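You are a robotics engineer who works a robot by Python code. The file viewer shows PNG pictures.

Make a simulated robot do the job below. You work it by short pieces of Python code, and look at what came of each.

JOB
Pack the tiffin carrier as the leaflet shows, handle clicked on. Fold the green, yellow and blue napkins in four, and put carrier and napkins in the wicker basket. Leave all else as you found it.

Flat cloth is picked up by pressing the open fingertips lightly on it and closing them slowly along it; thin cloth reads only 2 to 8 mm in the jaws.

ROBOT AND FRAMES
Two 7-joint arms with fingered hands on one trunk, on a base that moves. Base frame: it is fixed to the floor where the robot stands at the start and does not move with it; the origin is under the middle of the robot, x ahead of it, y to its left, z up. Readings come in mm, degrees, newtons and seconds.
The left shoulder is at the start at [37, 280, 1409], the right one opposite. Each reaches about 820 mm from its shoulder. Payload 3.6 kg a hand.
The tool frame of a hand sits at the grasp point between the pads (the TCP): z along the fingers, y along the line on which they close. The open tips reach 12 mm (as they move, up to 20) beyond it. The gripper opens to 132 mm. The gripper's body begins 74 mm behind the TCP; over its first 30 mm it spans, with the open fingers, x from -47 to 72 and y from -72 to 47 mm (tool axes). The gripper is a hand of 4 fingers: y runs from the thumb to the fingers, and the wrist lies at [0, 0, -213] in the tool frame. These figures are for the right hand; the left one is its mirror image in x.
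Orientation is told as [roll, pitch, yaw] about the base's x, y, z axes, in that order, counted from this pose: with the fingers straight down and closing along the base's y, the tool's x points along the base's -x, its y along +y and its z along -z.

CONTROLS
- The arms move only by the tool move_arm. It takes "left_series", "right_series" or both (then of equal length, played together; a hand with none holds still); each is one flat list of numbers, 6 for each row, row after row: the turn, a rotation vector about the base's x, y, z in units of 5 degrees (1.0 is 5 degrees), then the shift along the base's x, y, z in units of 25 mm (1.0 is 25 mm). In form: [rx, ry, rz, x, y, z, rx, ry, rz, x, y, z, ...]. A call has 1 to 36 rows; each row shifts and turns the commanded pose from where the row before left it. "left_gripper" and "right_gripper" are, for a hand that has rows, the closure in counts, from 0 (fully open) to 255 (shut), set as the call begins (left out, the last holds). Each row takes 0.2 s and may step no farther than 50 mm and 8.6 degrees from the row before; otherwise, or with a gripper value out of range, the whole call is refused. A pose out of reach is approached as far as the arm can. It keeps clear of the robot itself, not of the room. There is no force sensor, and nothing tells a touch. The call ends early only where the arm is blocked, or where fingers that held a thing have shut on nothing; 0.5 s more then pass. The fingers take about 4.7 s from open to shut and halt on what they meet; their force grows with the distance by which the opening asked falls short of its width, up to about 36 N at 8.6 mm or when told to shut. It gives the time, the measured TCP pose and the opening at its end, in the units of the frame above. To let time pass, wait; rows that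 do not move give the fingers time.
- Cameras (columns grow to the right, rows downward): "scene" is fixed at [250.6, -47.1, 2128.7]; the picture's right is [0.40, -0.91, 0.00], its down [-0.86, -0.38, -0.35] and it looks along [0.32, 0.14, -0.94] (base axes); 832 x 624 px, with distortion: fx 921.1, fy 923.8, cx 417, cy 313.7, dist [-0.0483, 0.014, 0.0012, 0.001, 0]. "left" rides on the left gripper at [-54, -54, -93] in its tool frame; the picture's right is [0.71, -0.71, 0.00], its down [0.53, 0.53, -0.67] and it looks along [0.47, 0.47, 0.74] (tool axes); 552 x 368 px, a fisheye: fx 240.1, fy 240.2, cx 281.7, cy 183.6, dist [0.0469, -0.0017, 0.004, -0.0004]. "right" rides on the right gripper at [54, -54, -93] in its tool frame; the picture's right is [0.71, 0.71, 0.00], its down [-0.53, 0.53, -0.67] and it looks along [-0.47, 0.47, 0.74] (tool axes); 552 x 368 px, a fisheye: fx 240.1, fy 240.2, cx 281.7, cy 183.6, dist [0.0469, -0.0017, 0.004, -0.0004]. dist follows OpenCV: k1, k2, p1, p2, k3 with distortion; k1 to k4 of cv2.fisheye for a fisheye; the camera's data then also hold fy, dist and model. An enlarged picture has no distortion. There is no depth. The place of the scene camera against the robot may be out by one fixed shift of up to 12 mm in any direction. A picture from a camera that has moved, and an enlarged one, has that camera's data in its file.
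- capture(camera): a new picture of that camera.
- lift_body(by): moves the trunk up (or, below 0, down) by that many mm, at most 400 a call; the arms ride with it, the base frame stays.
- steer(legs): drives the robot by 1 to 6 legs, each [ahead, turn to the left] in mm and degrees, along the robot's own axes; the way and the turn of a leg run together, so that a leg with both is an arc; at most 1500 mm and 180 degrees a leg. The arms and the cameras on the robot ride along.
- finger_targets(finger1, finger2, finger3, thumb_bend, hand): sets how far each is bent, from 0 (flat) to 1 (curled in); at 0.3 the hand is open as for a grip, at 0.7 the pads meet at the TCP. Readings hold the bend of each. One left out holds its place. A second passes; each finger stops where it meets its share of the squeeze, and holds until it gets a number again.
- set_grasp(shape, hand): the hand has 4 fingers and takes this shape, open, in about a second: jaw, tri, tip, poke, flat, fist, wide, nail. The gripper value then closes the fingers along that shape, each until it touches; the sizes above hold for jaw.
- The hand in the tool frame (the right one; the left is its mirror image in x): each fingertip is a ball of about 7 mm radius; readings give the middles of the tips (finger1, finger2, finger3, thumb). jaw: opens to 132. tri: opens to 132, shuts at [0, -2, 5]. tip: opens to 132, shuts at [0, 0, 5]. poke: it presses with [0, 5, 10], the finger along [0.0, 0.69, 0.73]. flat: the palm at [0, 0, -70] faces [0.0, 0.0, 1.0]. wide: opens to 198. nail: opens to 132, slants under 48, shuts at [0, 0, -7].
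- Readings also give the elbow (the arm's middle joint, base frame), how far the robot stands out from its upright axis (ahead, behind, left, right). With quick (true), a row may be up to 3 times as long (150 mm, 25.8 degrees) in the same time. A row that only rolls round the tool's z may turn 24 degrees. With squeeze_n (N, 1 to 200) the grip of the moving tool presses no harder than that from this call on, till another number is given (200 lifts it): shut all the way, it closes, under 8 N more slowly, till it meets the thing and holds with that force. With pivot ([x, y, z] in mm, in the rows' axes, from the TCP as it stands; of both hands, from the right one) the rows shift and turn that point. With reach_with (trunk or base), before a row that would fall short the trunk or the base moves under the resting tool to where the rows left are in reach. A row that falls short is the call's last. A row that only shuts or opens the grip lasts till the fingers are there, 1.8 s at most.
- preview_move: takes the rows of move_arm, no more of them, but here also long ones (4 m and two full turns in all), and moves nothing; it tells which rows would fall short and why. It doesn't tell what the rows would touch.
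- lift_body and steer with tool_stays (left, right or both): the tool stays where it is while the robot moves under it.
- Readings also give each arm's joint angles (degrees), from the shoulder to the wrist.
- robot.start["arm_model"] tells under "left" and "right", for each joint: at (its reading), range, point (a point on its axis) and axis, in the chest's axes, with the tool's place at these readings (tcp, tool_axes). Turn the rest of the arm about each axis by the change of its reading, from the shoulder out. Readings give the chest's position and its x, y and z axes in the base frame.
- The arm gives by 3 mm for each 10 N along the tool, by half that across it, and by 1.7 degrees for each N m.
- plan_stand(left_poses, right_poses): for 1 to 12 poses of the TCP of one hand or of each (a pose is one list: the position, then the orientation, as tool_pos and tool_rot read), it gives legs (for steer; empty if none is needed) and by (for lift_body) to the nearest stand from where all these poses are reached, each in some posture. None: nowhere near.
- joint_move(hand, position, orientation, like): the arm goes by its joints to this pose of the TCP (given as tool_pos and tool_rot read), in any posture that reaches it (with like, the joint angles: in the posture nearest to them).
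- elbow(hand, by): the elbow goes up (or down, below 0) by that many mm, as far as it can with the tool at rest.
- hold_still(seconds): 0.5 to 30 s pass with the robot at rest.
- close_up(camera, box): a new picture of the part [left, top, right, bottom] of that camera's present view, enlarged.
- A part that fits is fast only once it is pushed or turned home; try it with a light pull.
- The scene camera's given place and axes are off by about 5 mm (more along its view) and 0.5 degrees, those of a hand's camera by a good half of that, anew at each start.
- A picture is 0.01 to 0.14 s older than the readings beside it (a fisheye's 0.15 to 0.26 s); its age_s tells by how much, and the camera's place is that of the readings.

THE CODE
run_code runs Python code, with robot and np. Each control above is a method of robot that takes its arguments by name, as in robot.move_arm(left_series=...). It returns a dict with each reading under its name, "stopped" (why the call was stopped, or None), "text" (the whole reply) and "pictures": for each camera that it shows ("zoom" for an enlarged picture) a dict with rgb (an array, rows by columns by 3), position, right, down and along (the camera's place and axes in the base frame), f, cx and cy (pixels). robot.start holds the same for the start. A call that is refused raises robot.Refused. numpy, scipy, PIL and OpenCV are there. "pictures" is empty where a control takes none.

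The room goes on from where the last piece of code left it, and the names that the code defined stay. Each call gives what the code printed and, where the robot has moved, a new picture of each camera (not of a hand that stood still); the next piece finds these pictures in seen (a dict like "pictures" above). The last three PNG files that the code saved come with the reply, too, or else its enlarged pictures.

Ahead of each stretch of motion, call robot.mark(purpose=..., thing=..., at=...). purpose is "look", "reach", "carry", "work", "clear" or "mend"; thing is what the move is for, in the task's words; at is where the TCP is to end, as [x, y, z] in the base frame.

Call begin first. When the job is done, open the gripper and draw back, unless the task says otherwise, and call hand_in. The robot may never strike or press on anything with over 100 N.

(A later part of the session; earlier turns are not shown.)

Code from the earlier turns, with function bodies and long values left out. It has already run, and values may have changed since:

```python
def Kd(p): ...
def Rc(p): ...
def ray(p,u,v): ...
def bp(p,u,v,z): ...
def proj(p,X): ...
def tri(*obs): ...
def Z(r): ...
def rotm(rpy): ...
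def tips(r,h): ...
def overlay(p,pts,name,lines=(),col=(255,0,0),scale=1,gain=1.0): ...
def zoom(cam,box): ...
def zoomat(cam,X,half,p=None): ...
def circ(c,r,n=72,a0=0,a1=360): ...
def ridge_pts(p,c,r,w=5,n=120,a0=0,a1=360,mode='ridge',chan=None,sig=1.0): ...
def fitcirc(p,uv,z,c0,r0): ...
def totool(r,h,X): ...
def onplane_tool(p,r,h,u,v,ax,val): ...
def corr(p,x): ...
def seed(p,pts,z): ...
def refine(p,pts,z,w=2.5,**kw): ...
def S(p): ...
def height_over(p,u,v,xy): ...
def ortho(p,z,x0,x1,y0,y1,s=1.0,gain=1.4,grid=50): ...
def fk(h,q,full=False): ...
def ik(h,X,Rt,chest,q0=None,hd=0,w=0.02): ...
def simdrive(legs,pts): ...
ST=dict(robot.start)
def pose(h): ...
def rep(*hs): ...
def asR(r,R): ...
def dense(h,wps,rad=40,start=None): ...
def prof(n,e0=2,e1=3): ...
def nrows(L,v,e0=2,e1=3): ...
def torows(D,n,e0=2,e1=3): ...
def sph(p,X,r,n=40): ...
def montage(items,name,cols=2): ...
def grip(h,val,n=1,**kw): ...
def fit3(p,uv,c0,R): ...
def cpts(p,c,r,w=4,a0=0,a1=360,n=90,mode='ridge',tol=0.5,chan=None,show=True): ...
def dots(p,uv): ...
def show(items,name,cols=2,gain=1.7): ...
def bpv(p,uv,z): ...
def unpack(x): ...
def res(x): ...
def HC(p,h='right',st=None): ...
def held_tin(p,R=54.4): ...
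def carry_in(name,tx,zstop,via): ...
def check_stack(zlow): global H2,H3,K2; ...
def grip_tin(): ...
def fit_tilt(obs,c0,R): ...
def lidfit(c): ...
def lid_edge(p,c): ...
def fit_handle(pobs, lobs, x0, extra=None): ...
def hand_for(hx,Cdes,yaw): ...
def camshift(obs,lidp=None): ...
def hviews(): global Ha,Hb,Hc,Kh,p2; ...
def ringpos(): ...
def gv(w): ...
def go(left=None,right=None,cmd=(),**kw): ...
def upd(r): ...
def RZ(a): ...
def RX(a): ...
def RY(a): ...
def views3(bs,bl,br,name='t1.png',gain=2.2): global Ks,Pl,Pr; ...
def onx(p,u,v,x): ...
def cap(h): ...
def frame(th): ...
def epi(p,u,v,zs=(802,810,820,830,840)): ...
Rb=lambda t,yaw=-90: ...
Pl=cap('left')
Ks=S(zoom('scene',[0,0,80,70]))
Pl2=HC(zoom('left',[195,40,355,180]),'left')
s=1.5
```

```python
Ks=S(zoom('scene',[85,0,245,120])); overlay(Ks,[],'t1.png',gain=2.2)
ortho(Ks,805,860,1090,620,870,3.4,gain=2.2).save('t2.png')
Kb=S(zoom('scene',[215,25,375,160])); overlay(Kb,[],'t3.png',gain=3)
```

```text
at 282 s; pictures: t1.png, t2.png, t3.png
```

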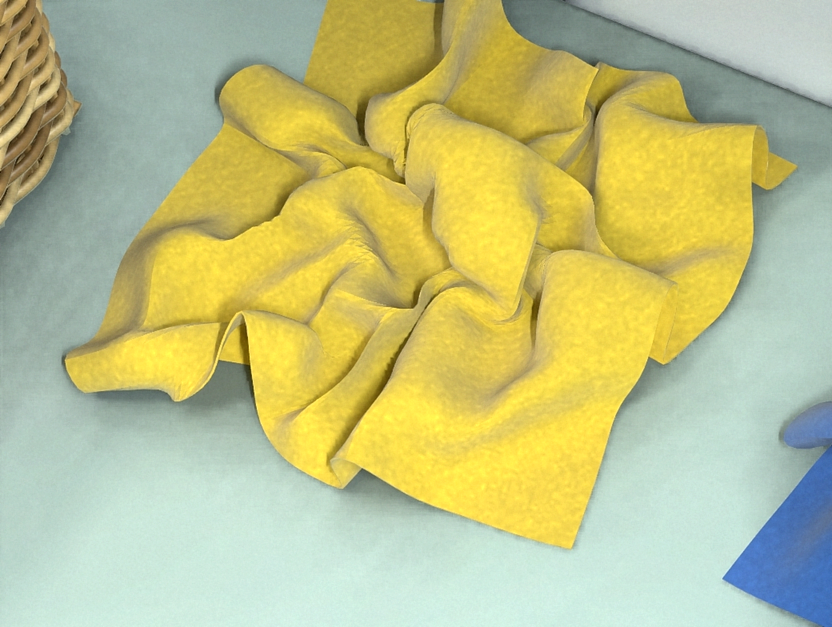

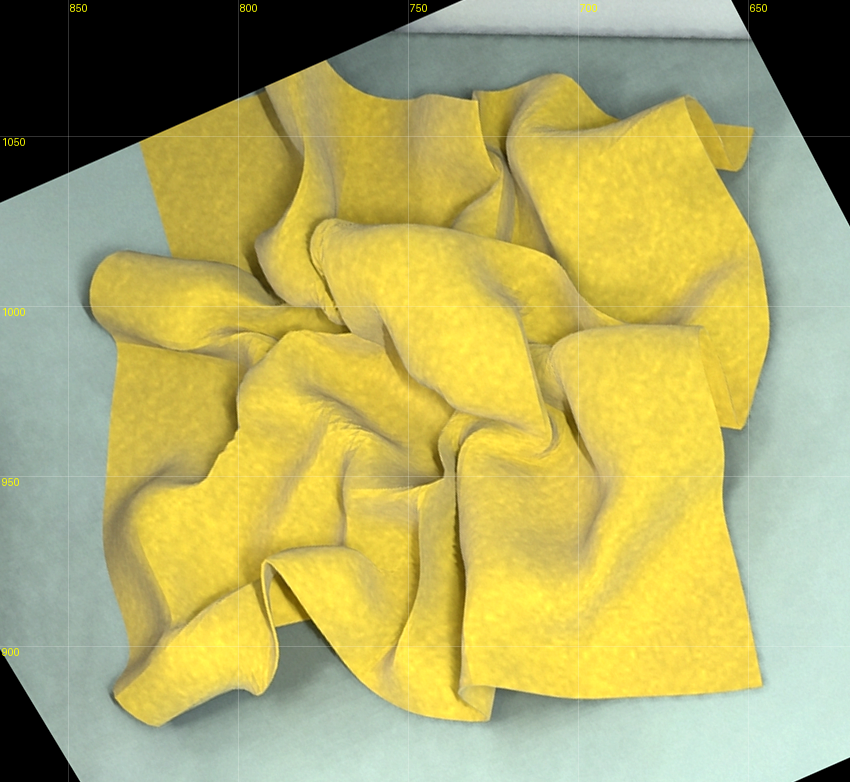

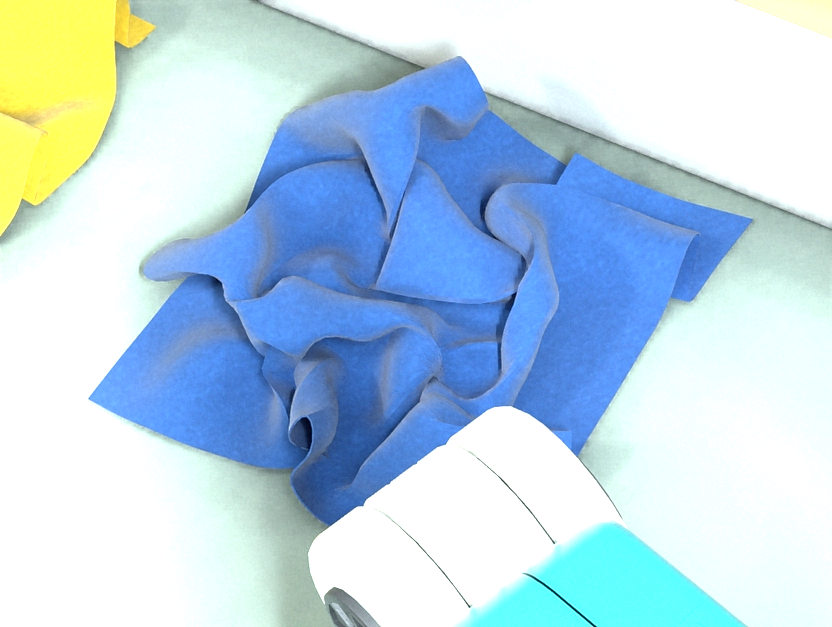

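```python
am=robot.start['arm_model']['left']; print([j['range'] for j in am['joints']] if 'joints' in am else am.keys())
robot.mark(purpose='reach',thing='yellow napkin (corner)',at=[901,664,812])
r=go(left=[((845,880,990),[0,0,-75]),((895,690,920),[0,0,-38]),((901,664,870),[0,0,-35]),((901,664,838),[0,0,-35])],v=36,rad=40,lg=gv(26)); rep('left')
Pl=HC(zoom('left',[150,20,430,260]),'left'); T=tips(ST,'left')
overlay(Pl,[np.r_[t[:2],802] for t in T],'t3.png',gain=2.8,scale=1.5); print(np.round(T))
```

```text
dict_keys(['at', 'range', 'point', 'axis', 'slides', 'tcp', 'tool_axes'])
left [901.5, 664.4, 837.2] [0.2, 0.2, -35.1] w 26.4 tip q [84.9, 24.7, -75.8, 49.5, -91.7, 83.7, -84.1] elb [665.9, 829.1, 1085.0]
t 285.4 base [304.6, 533.3, -0.1] chest [314.8, 533.0, 1099.1]
[[979. 610. 845.]
 [912. 681. 832.]
 [823. 720. 847.]
 [890. 648. 832.]]
at 285 s; pictures: scene, left, t3.png
```

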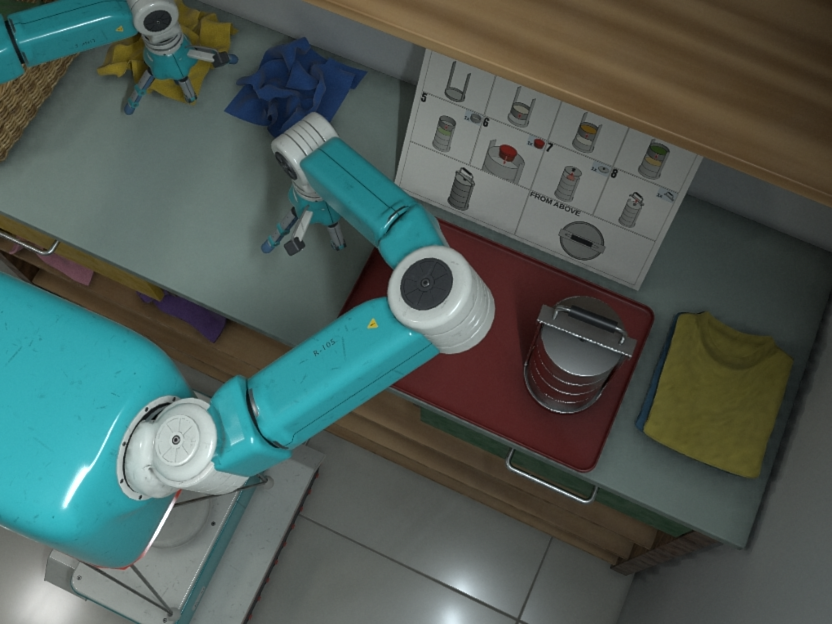

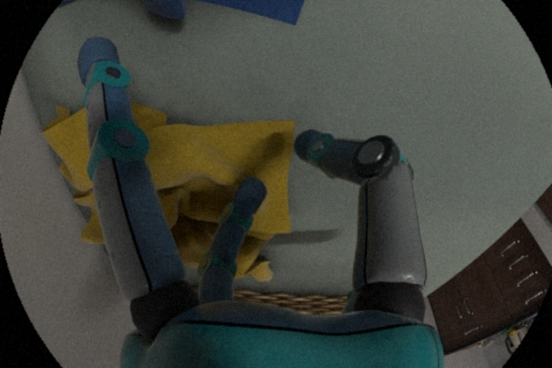

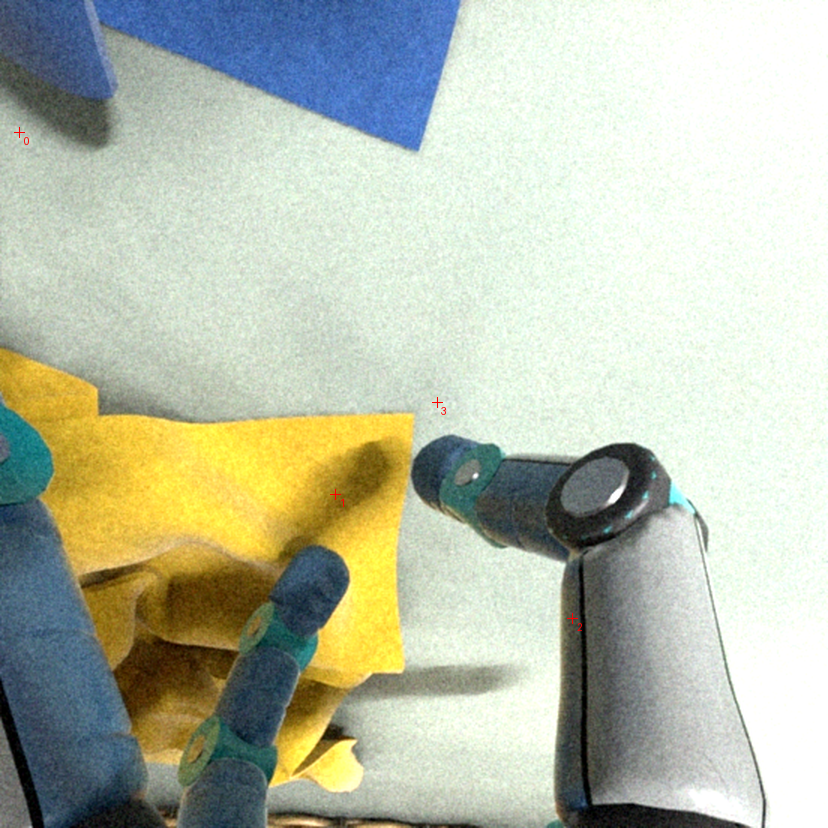

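```python
print(am['range'])
c=bp(Pl,414/1.5,414/1.5,802.5); print(c)
d=np.array([np.sin(np.radians(35)),np.cos(np.radians(35)),0])
X=c+22*d; X[2]=811.5; print(X)
r=go(left=[(X+[0,0,12],None),(X,[0,0,-35])],v=9,rad=5); rep('left')
r=grip('left',255,squeeze_n=25); rep('left')
robot.mark(purpose='carry',thing='yellow napkin (lift by its corner)',at=[700,590,1130])
r=go(left=[(X+[-4,-2,22],None),(X+[-25,-8,60],None)],v=12,rad=15,cmd=('left',),squeeze_n=25); rep('left')
Pl=HC(zoom('left',[170,60,390,260]),'left'); overlay(Pl,[],'t3.png',gain=2.8,scale=1.5)
```

```text
[[-66.0, 170.0], [-23.0, 147.0], [-147.0, 147.0], [2.0, 144.0], [-164.0, 164.0], [-115.0, 115.0], [-172.0, 172.0]]
[895.1 652.3 802.5]
[907.7 670.3 811.5]
left [907.0, 669.5, 815.7] [0.3, 0.1, -35.1] w 27.4 tip q [83.4, 22.7, -76.4, 44.9, -92.2, 81.7, -87.0] elb [664.1, 821.0, 1073.0]
t 286.5 base [304.6, 533.3, -0.1] chest [313.6, 532.9, 1099.2]
left [906.9, 668.2, 816.4] [0.2, 0.0, -35.2] w 0.0 tip q [83.5, 22.7, -76.4, 45.0, -92.2, 81.6, -87.0] elb [665.0, 821.1, 1074.1]
t 288.6 base [304.6, 533.3, -0.1] chest [313.7, 532.6, 1099.1]
left [882.7, 661.5, 871.9] [-0.1, -0.2, -35.1] w 0.0 tip q [86.7, 30.1, -74.8, 60.4, -90.3, 86.3, -77.9] elb [664.1, 853.1, 1104.0]
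t 290.8 base [304.6, 533.3, -0.1] chest [314.9, 532.8, 1099.2]
at 291 s; pictures: scene, left, t3.png
```

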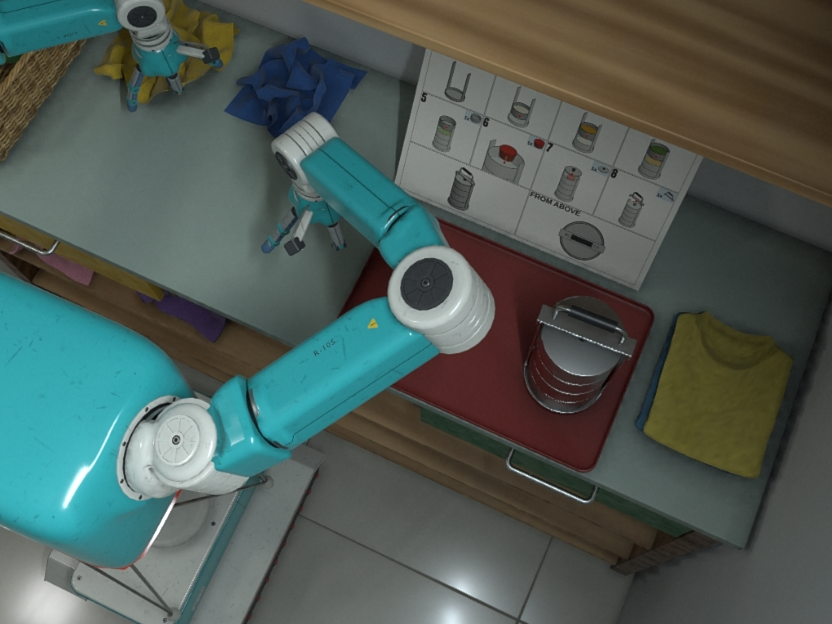

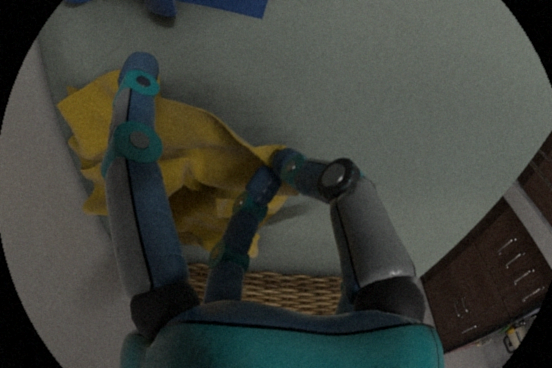

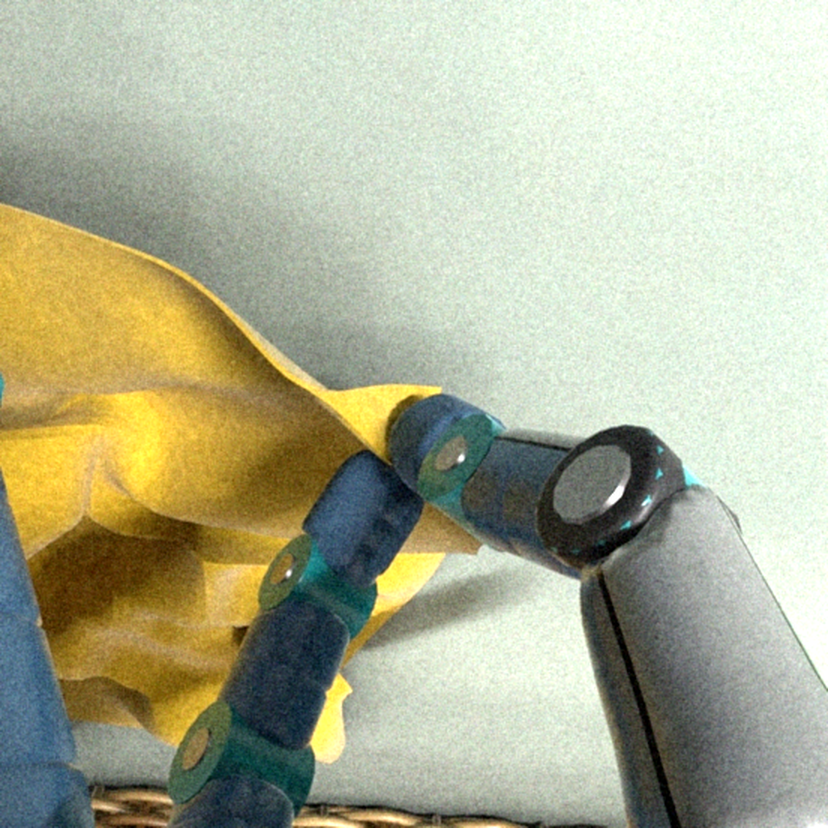

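```python
Lp=[((790,660,990),[0,0,-40]),((705,620,1090),[0,0,-45]),((700,590,1115),[0,0,-45])]
r=go(left=Lp,v=26,rad=50,squeeze_n=25); rep('left')
views3([40,20,300,260],[130,0,460,280],[330,60,552,330])
```

```text
left [699.4, 590.5, 1114.9] [0.0, 0.3, -44.8] w 0.0 tip q [113.0, 40.1, -67.4, 92.6, -64.1, 101.4, -53.6] elb [630.1, 861.8, 1261.1]
t 298.1 base [304.6, 533.3, -0.1] chest [314.6, 533.0, 1098.8]
at 298 s; pictures: scene, left, t1.png, t2.png, t3.png
```

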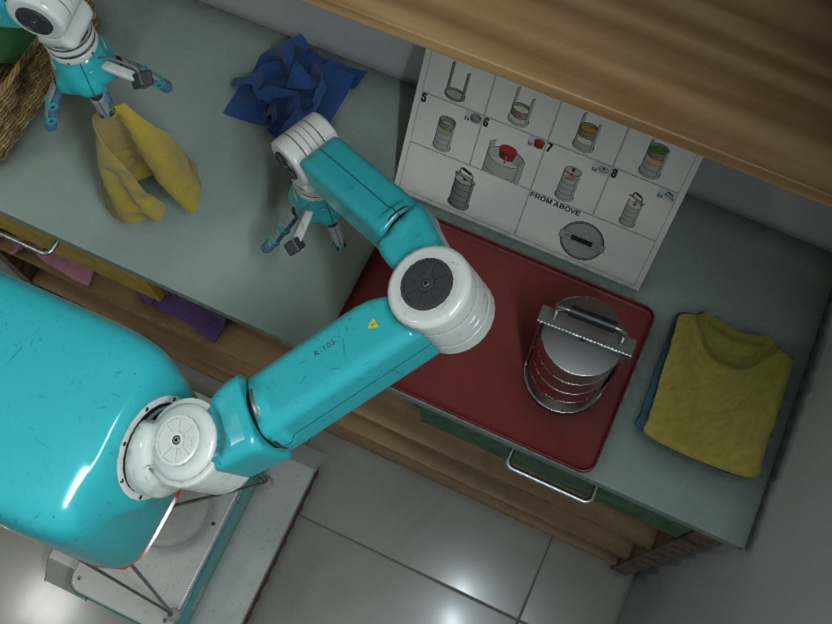

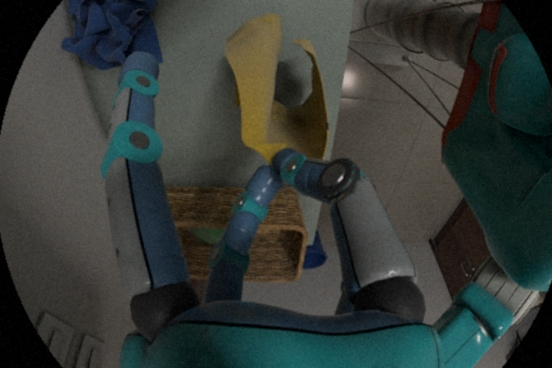

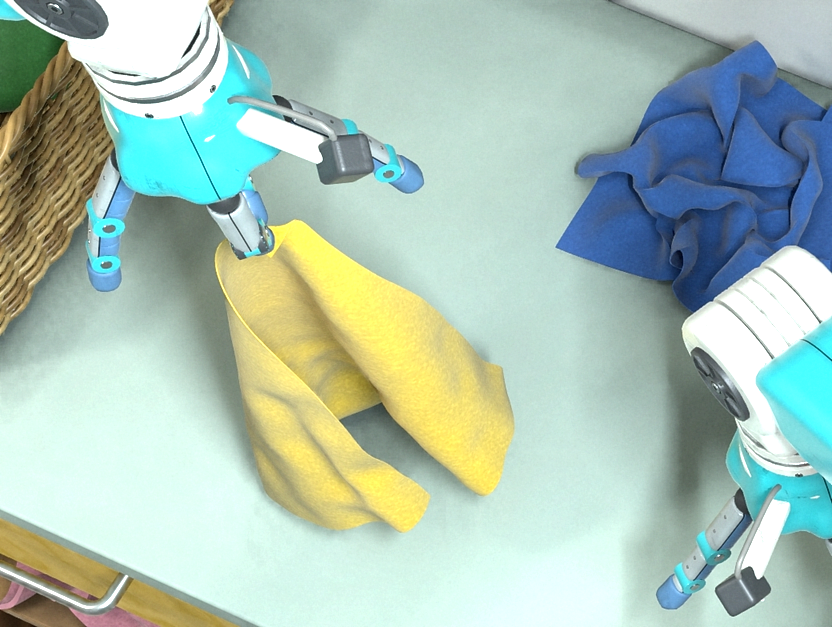

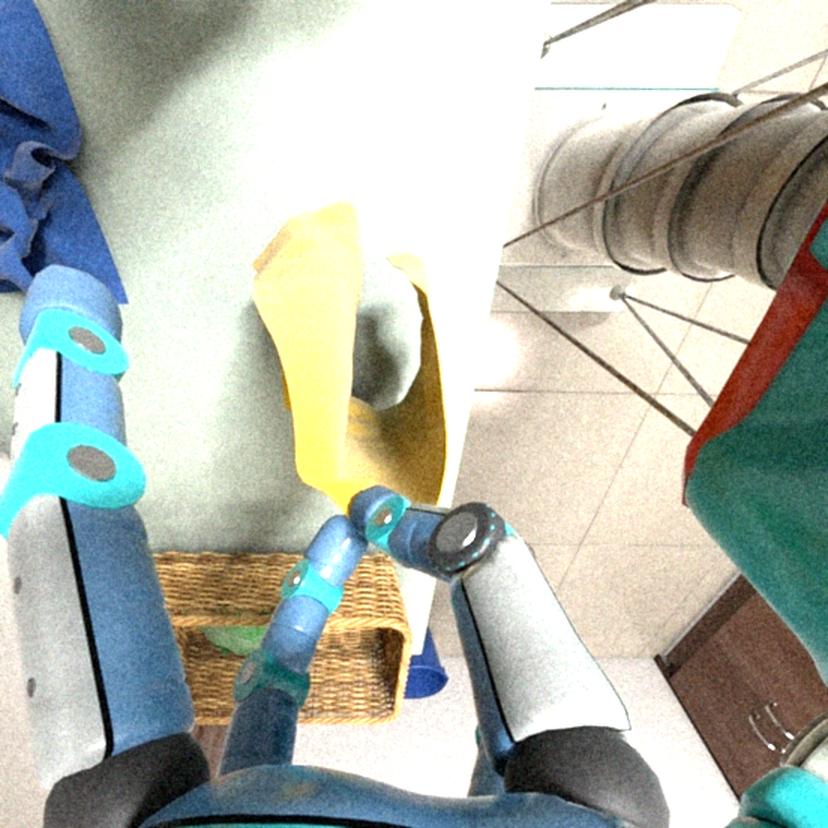

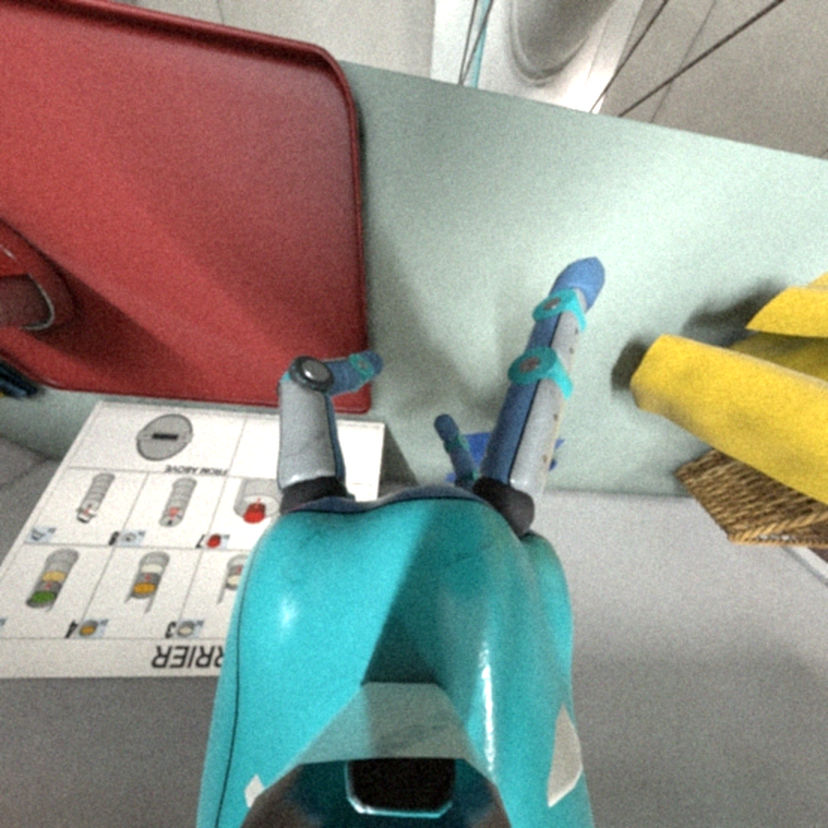

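```python
views3([115,140,225,235],[225,50,335,150],[485,135,552,225])
```

```text
at 302 s; pictures: t1.png, t2.png, t3.png
```

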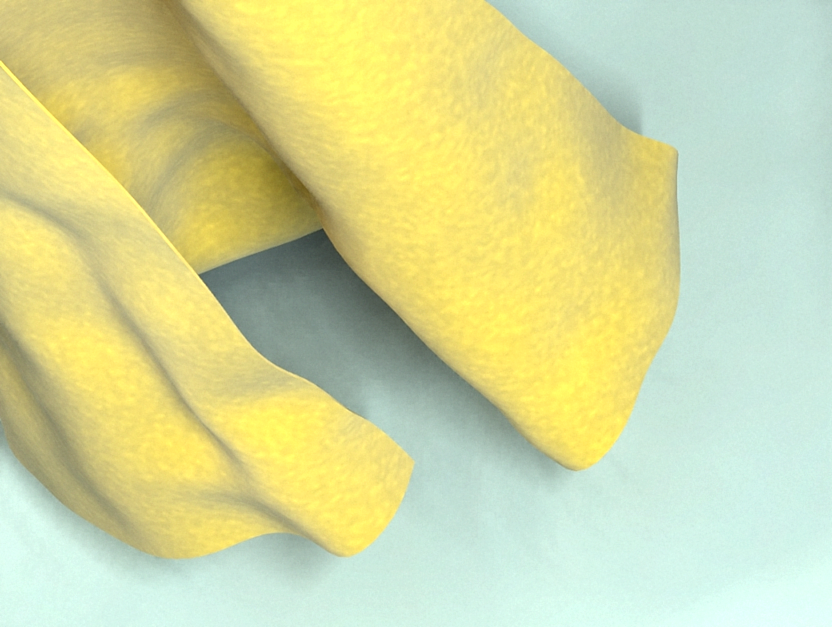

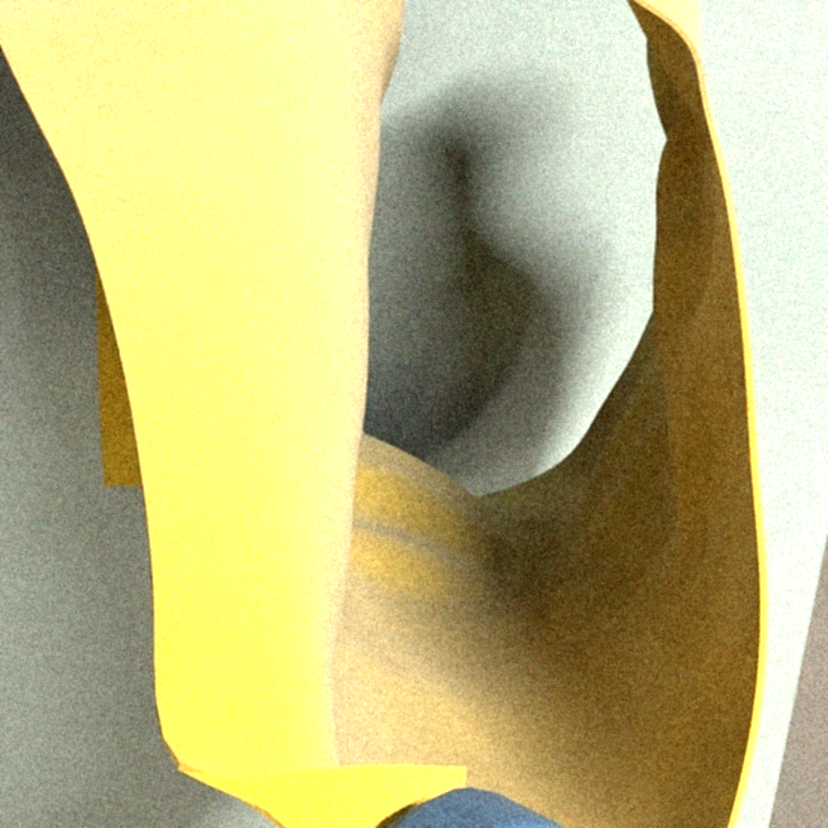

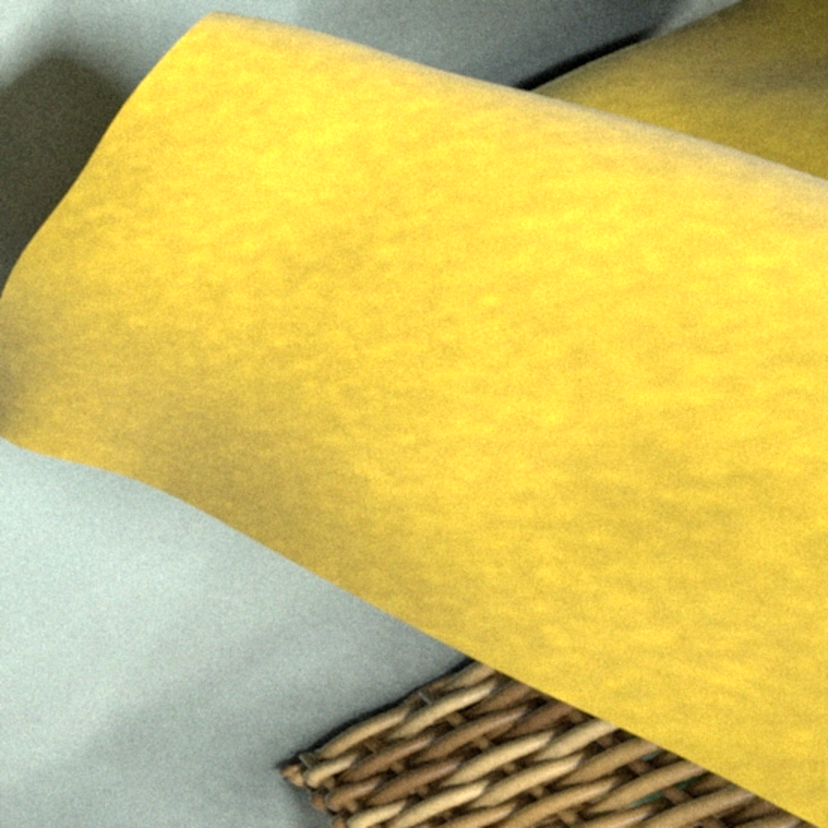

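```python
Pl=HC(zoom('left',[215,5,335,105]),'left'); Pr=HC(zoom('right',[455,130,552,225]))
overlay(Pl,[bp(Ks,678,150,z) for z in (820,840,860,880,900)]+[bp(Ks,415,462,z) for z in (820,840,860,880,900)],'t2.png',gain=1.7,scale=1.5)
overlay(Pr,[bp(Ks,678,150,z) for z in (820,840,860,880,900)]+[bp(Ks,415,462,z) for z in (820,840,860,880,900)],'t3.png',gain=2,scale=1.5)
```

```text
at 304 s; pictures: t2.png, t3.png
```

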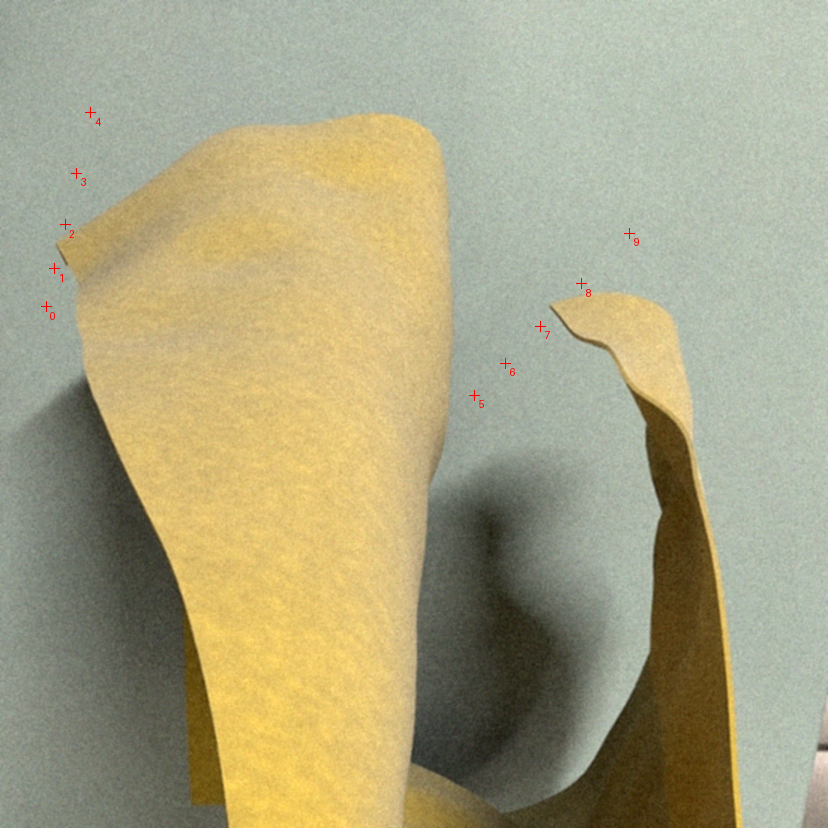

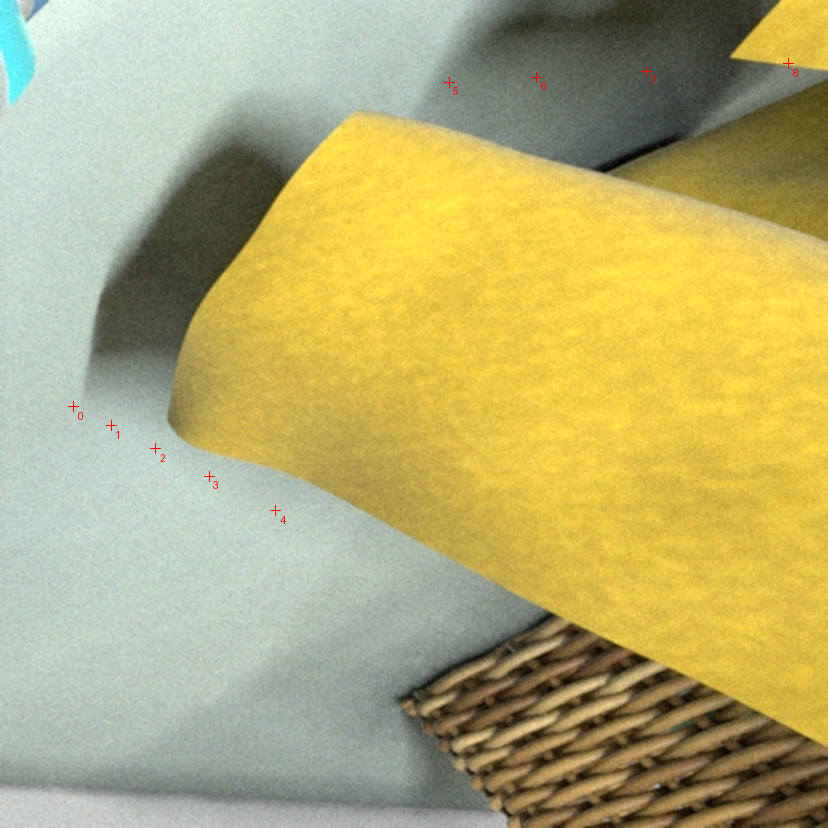

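```python
s=1.5
C2=tri((Ks,678,150),(Pl,57/s,245/s),(Pr,168/s,420/s)); print(C2, tri((Ks,678,150),(Pr,168/s,420/s)), tri((Pl,57/s,245/s),(Pr,168/s,420/s)))
print(tri((Ks,415,462),(Pl,549/s,306/s),(Pr,731/s,57/s)))
print('fold bottom',tri((Ks,580,470),(Pl,425/s,122/s),(Pr,358/s,112/s)))
print('bottom edge',tri((Ks,676,310),(Pl,235/s,128/s),(Pr,200/s,305/s)))
def curve_match(pa,A,pb,B):
    B=np.array(B,float); out=[]
    Bd=np.concatenate([np.linspace(B[i],B[i+1],30) for i in range(len(B)-1)])
    for a in A:
        best=min((tri((pa,*a),(pb,*b)) for b in Bd),key=lambda t:t[1][0]); out.append(best)
    return out
E=[(57,245),(78,283),(84,370),(125,465),(175,570),(205,690),(228,820)]
for t in curve_match(Ks,[(650,140),(620,122),(560,65),(490,2)],Pl,np.array(E)/s): print(t)
E=[(168,420),(185,443),(280,472),(400,530),(555,615),(828,748)]
for t in curve_match(Ks,[(650,140),(620,122),(560,65),(490,2)],Pr,np.array(E)/s): print(t)
```

```text
(array([780.7, 548.2, 853.3]), [2.4, 3.1, 5.3]) (array([778.2, 546.7, 854.9]), [3.8, 3.8]) (array([779.8, 549. , 853. ]), [4.2, 4.2])
(array([678.8, 555.9, 870. ]), [0.3, 2.2, 2.1])
fold bottom (array([701.2, 529.3, 847.3]), [1.2, 5.4, 4.3])
bottom edge (array([743.5, 528.3, 852.4]), [1.8, 1.0, 2.4])
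(array([780.3, 551.8, 858.5]), [0.0, 0.0])
(array([777.5, 556. , 868.3]), [0.0, 0.0])
(array([769.7, 557.9, 905.6]), [0.0, 0.0])
(array([758.5, 557.3, 950.8]), [0.1, 0.1])
(array([779.4, 552.1, 858.4]), [0.9, 0.9])
(array([785. , 564.8, 850.1]), [0.1, 0.1])
(array([801.3, 596.1, 829.3]), [0.5, 0.5])
(array([820.4, 633.5, 804.6]), [0.7, 0.7])
at 304 s; pictures: none, as the robot has not moved
```

```python
Rr=lambda a,t=62: RZ(a)@RX(t)@rotm([0,0,-90])
Lp=[((708,605,1150),[0,0,-95]),((708,615,1160),[0,0,-140])]
Rp=[((705,380,945),Rr(10,40)),((690,420,935),Rr(15,62))]
go(left=Lp,right=Rp,v=30,dry=True)
q=ik('right',np.array([690,420,935.]),Rr(15,62),np.array([314.5,533,1099]),q0=np.array(ST['right_joints']) if 'right_joints' in ST else None); print(q)
print([k for k in ST.keys()])
```

```text
every row is in reach
left fingertips at the last pose, as now bent (base frame): [[647.0, 564.0, 1157.0], [713.0, 609.0, 1155.0], [766.0, 663.0, 1156.0], [705.0, 619.0, 1155.0]]
right fingertips at the last pose, as now bent (base frame): [[681.0, 457.0, 1018.0], [721.0, 433.0, 931.0], [704.0, 369.0, 853.0], [657.0, 416.0, 931.0]] 19
(array([ 68.9,  67.2, -77.8, 109.4, 149.9, -46.8,   7. ]), 0.013764015801848257, array([[ 333.2,  318.4, 1100.5],
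       [ 351.9,  254.2, 1112.8],
       [ 408. ,  179.2, 1113.4],
       [ 561.4,   21.2, 1107.2],
       [ 634.4,   79.5, 1082.5],
       [ 738.6,  238.4, 1035. ],
       [ 726.1,  285.3, 1009.2]]))
['stopped', 'text', 'time', 'left_tool_pos', 'left_tool_rot', 'left_grip_width', 'left_shape', 'left_bend', 'left_fingertips', 'left_joint angles', 'left_elbow', 'right_tool_pos', 'right_tool_rot', 'right_grip_width', 'right_shape', 'right_bend', 'right_fingertips', 'right_joint angles', 'right_elbow', 'trunk travel left (down, up)', 'robot x, y, heading', 'stands out', 'chest position', 'chest axes', 'pictures', 'arm_model', "left joints allow a turn about the tool's z of", "right joints allow a turn about the tool's z of", 'stopped in row 5 (right hand)', 'stopped in row 6 (right hand)', 'right hand out of reach, approached as far as the arm can']
at 304 s; pictures: scene
```

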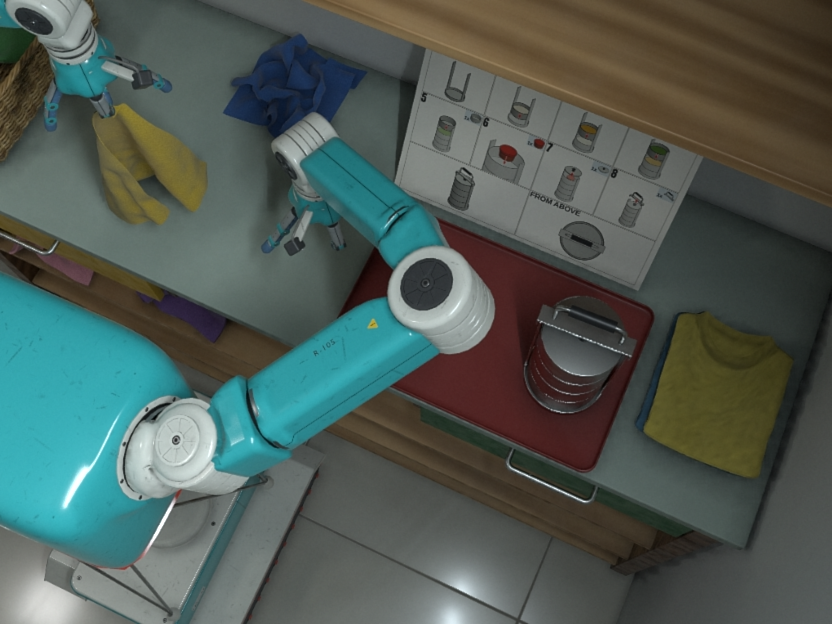

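```python
robot.mark(purpose='reach',thing='yellow napkin (second corner)',at=[680,520,910])
r=go(left=Lp,right=Rp,v=24,rg=gv(34),squeeze_n=25); rep('left','right')
views3([40,60,280,260],[130,0,460,280],[130,0,460,280])
```

```text
left [708.3, 614.0, 1159.1] [-0.2, -0.1, -140.0] w 0.0 tip q [115.9, 42.8, -65.9, 87.5, -61.7, 106.7, -153.6] elb [619.0, 872.0, 1278.8]
right [690.7, 420.2, 933.7] [-0.1, 62.0, -75.3] w 35.0 tip q [67.7, 67.7, -72.5, 109.9, 146.3, -47.9, 10.5] elb [559.1, 18.9, 1095.1]
t 308.7 base [304.6, 533.3, -0.1] chest [314.7, 533.0, 1099.0]
at 309 s; pictures: scene, right, left, t1.png, t2.png, t3.png
```

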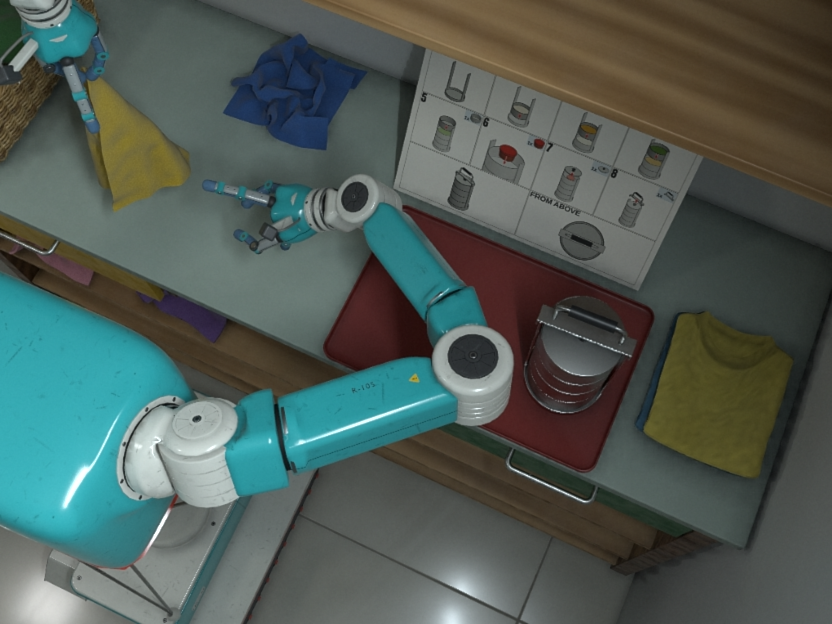

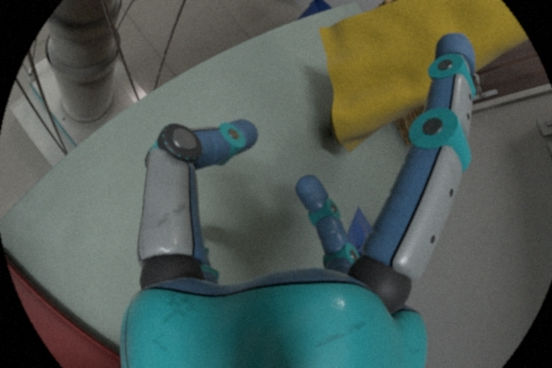

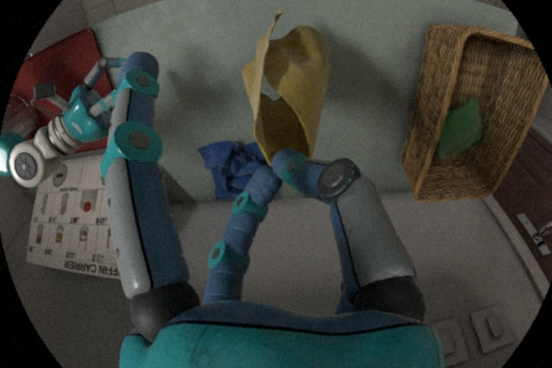

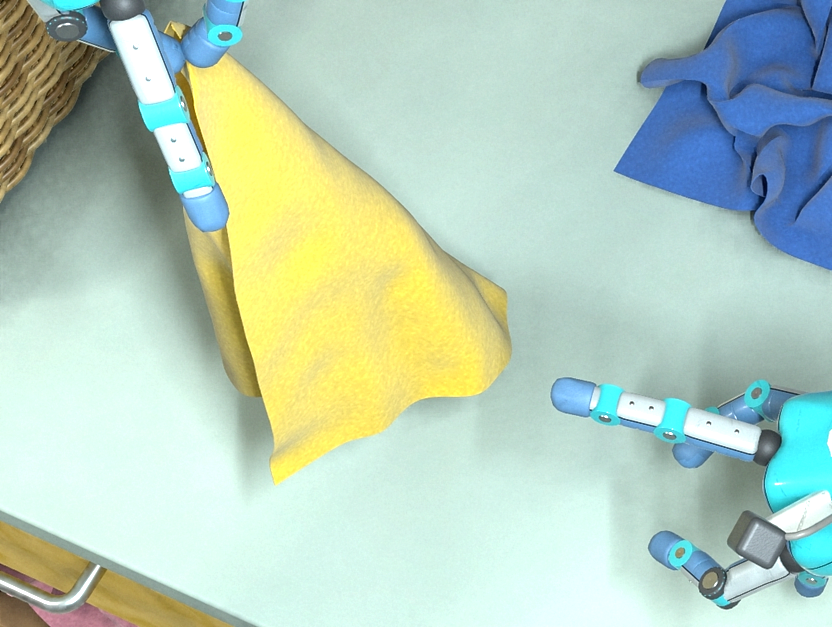

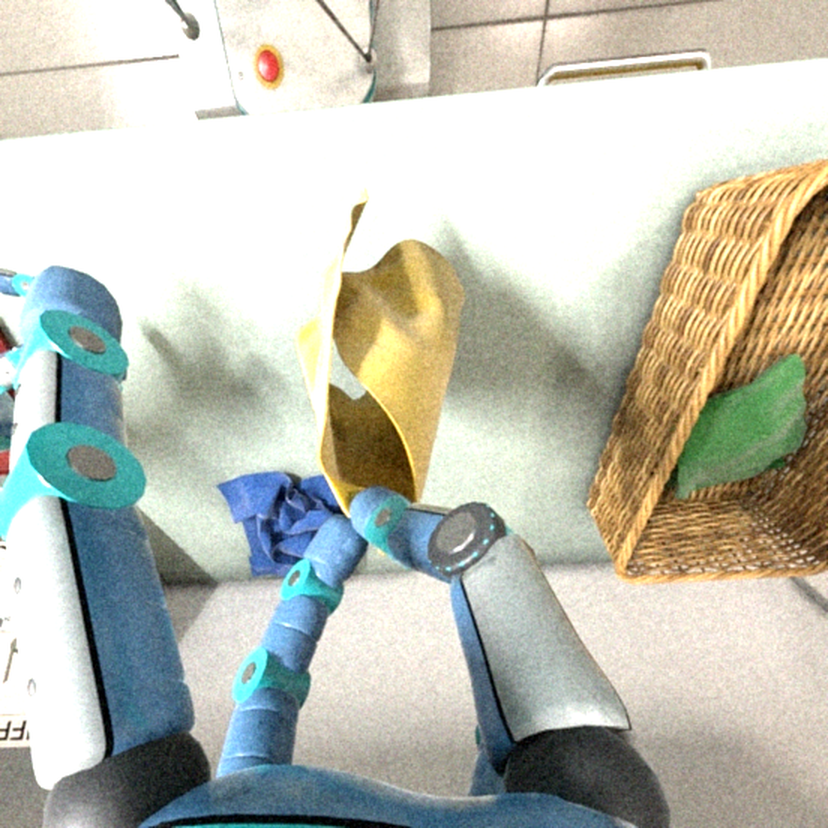

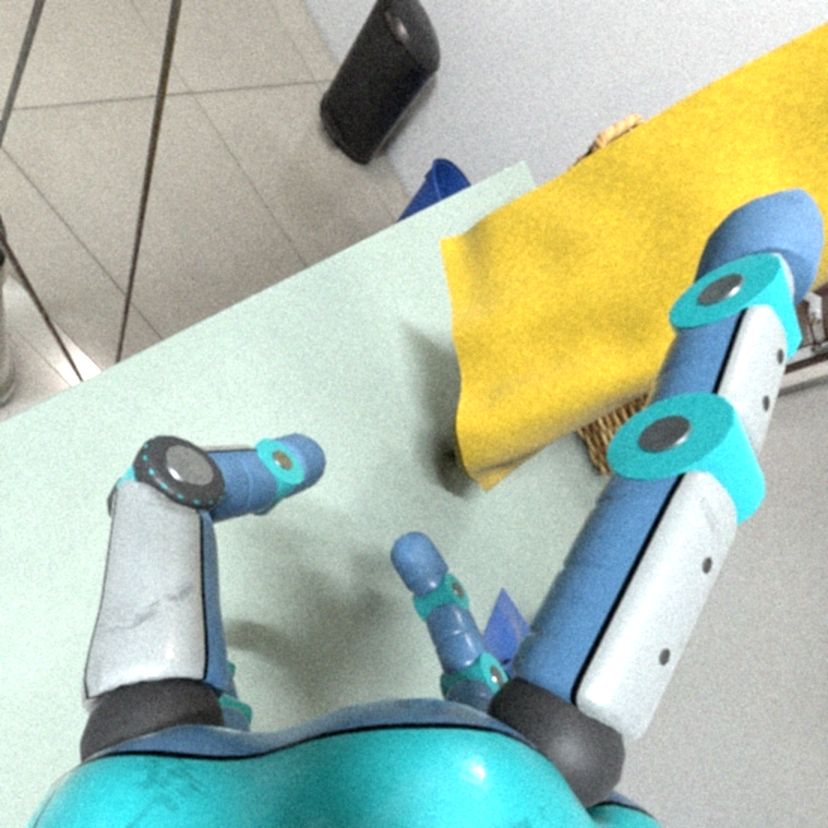

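```python
views3([70,110,210,220],[220,0,350,130],[280,0,440,160]); print(ST['time'])
```

```text
308.7
at 310 s; pictures: t1.png, t2.png, t3.png
```

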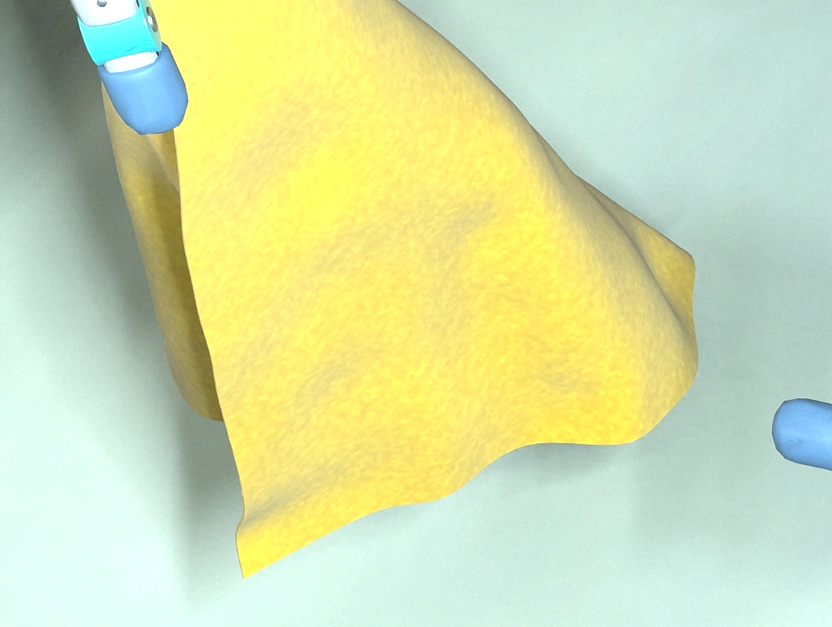

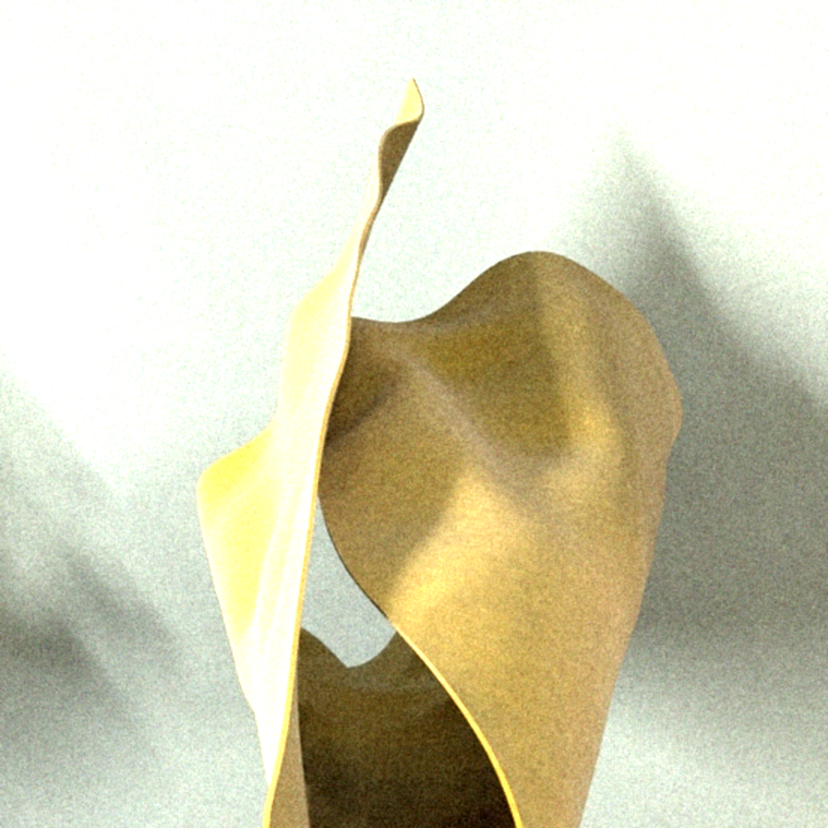

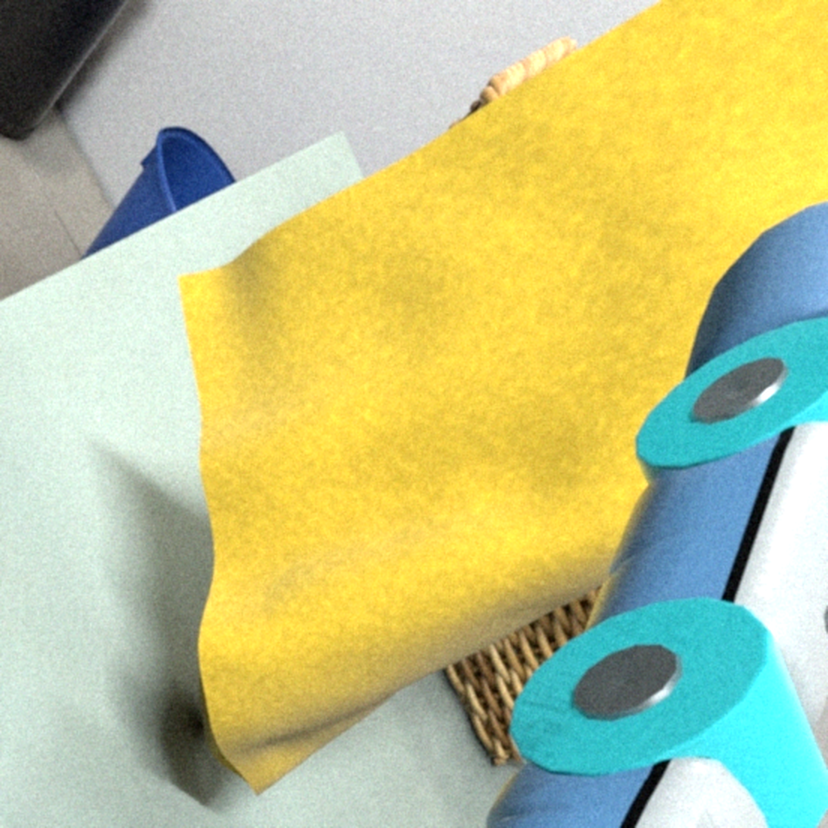

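```python
s=1.5
C2=tri((Ks,244,577),(Pl,413/s,79/s),(Pr,179/s,275/s)); print(C2)
print(tri((Pl,413/s,79/s),(Pr,179/s,275/s)))
EV=np.array([(179,275),(222,266),(270,230),(420,150),(560,55),(660,0)])/s
for t in curve_match(Ks,[(237,535),(243,490),(225,420),(200,320),(182,210)],Pr,EV): print('v',t)
EB=np.array([(179,275),(188,340),(201,420),(201,470),(213,570),(198,650),(215,740),(260,793)])/s
for t in curve_match(Ks,[(300,552),(370,513),(445,497),(520,447),(630,442)],Pr,EB): print('b',t)
print(tri((Ks,694,260),(Pr,260/s,793/s)))
```

```text
(array([631.7, 625.6, 896.7]), [0.9, 3.4, 2.9])
(array([631.9, 626. , 897.1]), [3.1, 3.1])
v (array([635.5, 622.9, 914.6]), [0.0, 0.0])
v (array([639.8, 614.9, 938.2]), [0.0, 0.0])
v (array([646.4, 614.1, 965. ]), [0.0, 0.0])
v (array([ 653.9,  610.2, 1006.2]), [0.1, 0.1])
v (array([ 665. ,  625.4, 1009.3]), [11.9, 11.9])
b (array([643.9, 615.8, 895.2]), [0.0, 0.0])
b (array([662.5, 606.3, 892.1]), [0.1, 0.1])
b (array([674.9, 590.5, 891.9]), [0.1, 0.1])
b (array([699. , 584.1, 883. ]), [0.1, 0.1])
b (array([713.1, 558.7, 881.1]), [0.0, 0.0])
(array([778.4, 584.1, 853.9]), [2.1, 2.1])
at 310 s; pictures: none, as the robot has not moved
```

```python
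Lp=[((708,615,1178),[0,0,-125]),((708,615,1178),[0,0,-42])]
Rp=[((675,430,945),Rr(-15,62))]
r=go(left=Lp,right=Rp,v=17,rad=10,hold=3,squeeze_n=25); rep('left','right')
views3([70,90,270,250],[180,0,400,200],[200,0,440,220])
```

```text
left [708.0, 614.7, 1178.2] [-0.1, 0.1, -42.2] w 0.0 tip q [131.0, 45.6, -86.5, 84.7, -49.0, 97.4, -65.0] elb [576.9, 867.0, 1337.0]
right [676.0, 428.8, 946.2] [-0.6, 62.1, -105.4] w 35.0 tip q [92.7, 78.0, -106.2, 135.6, 125.8, 0.0, 47.2] elb [534.9, 10.0, 1186.0]
t 317.0 base [304.6, 533.3, -0.1] chest [314.7, 533.1, 1098.2]
at 317 s; pictures: scene, right, left, t1.png, t2.png, t3.png
```

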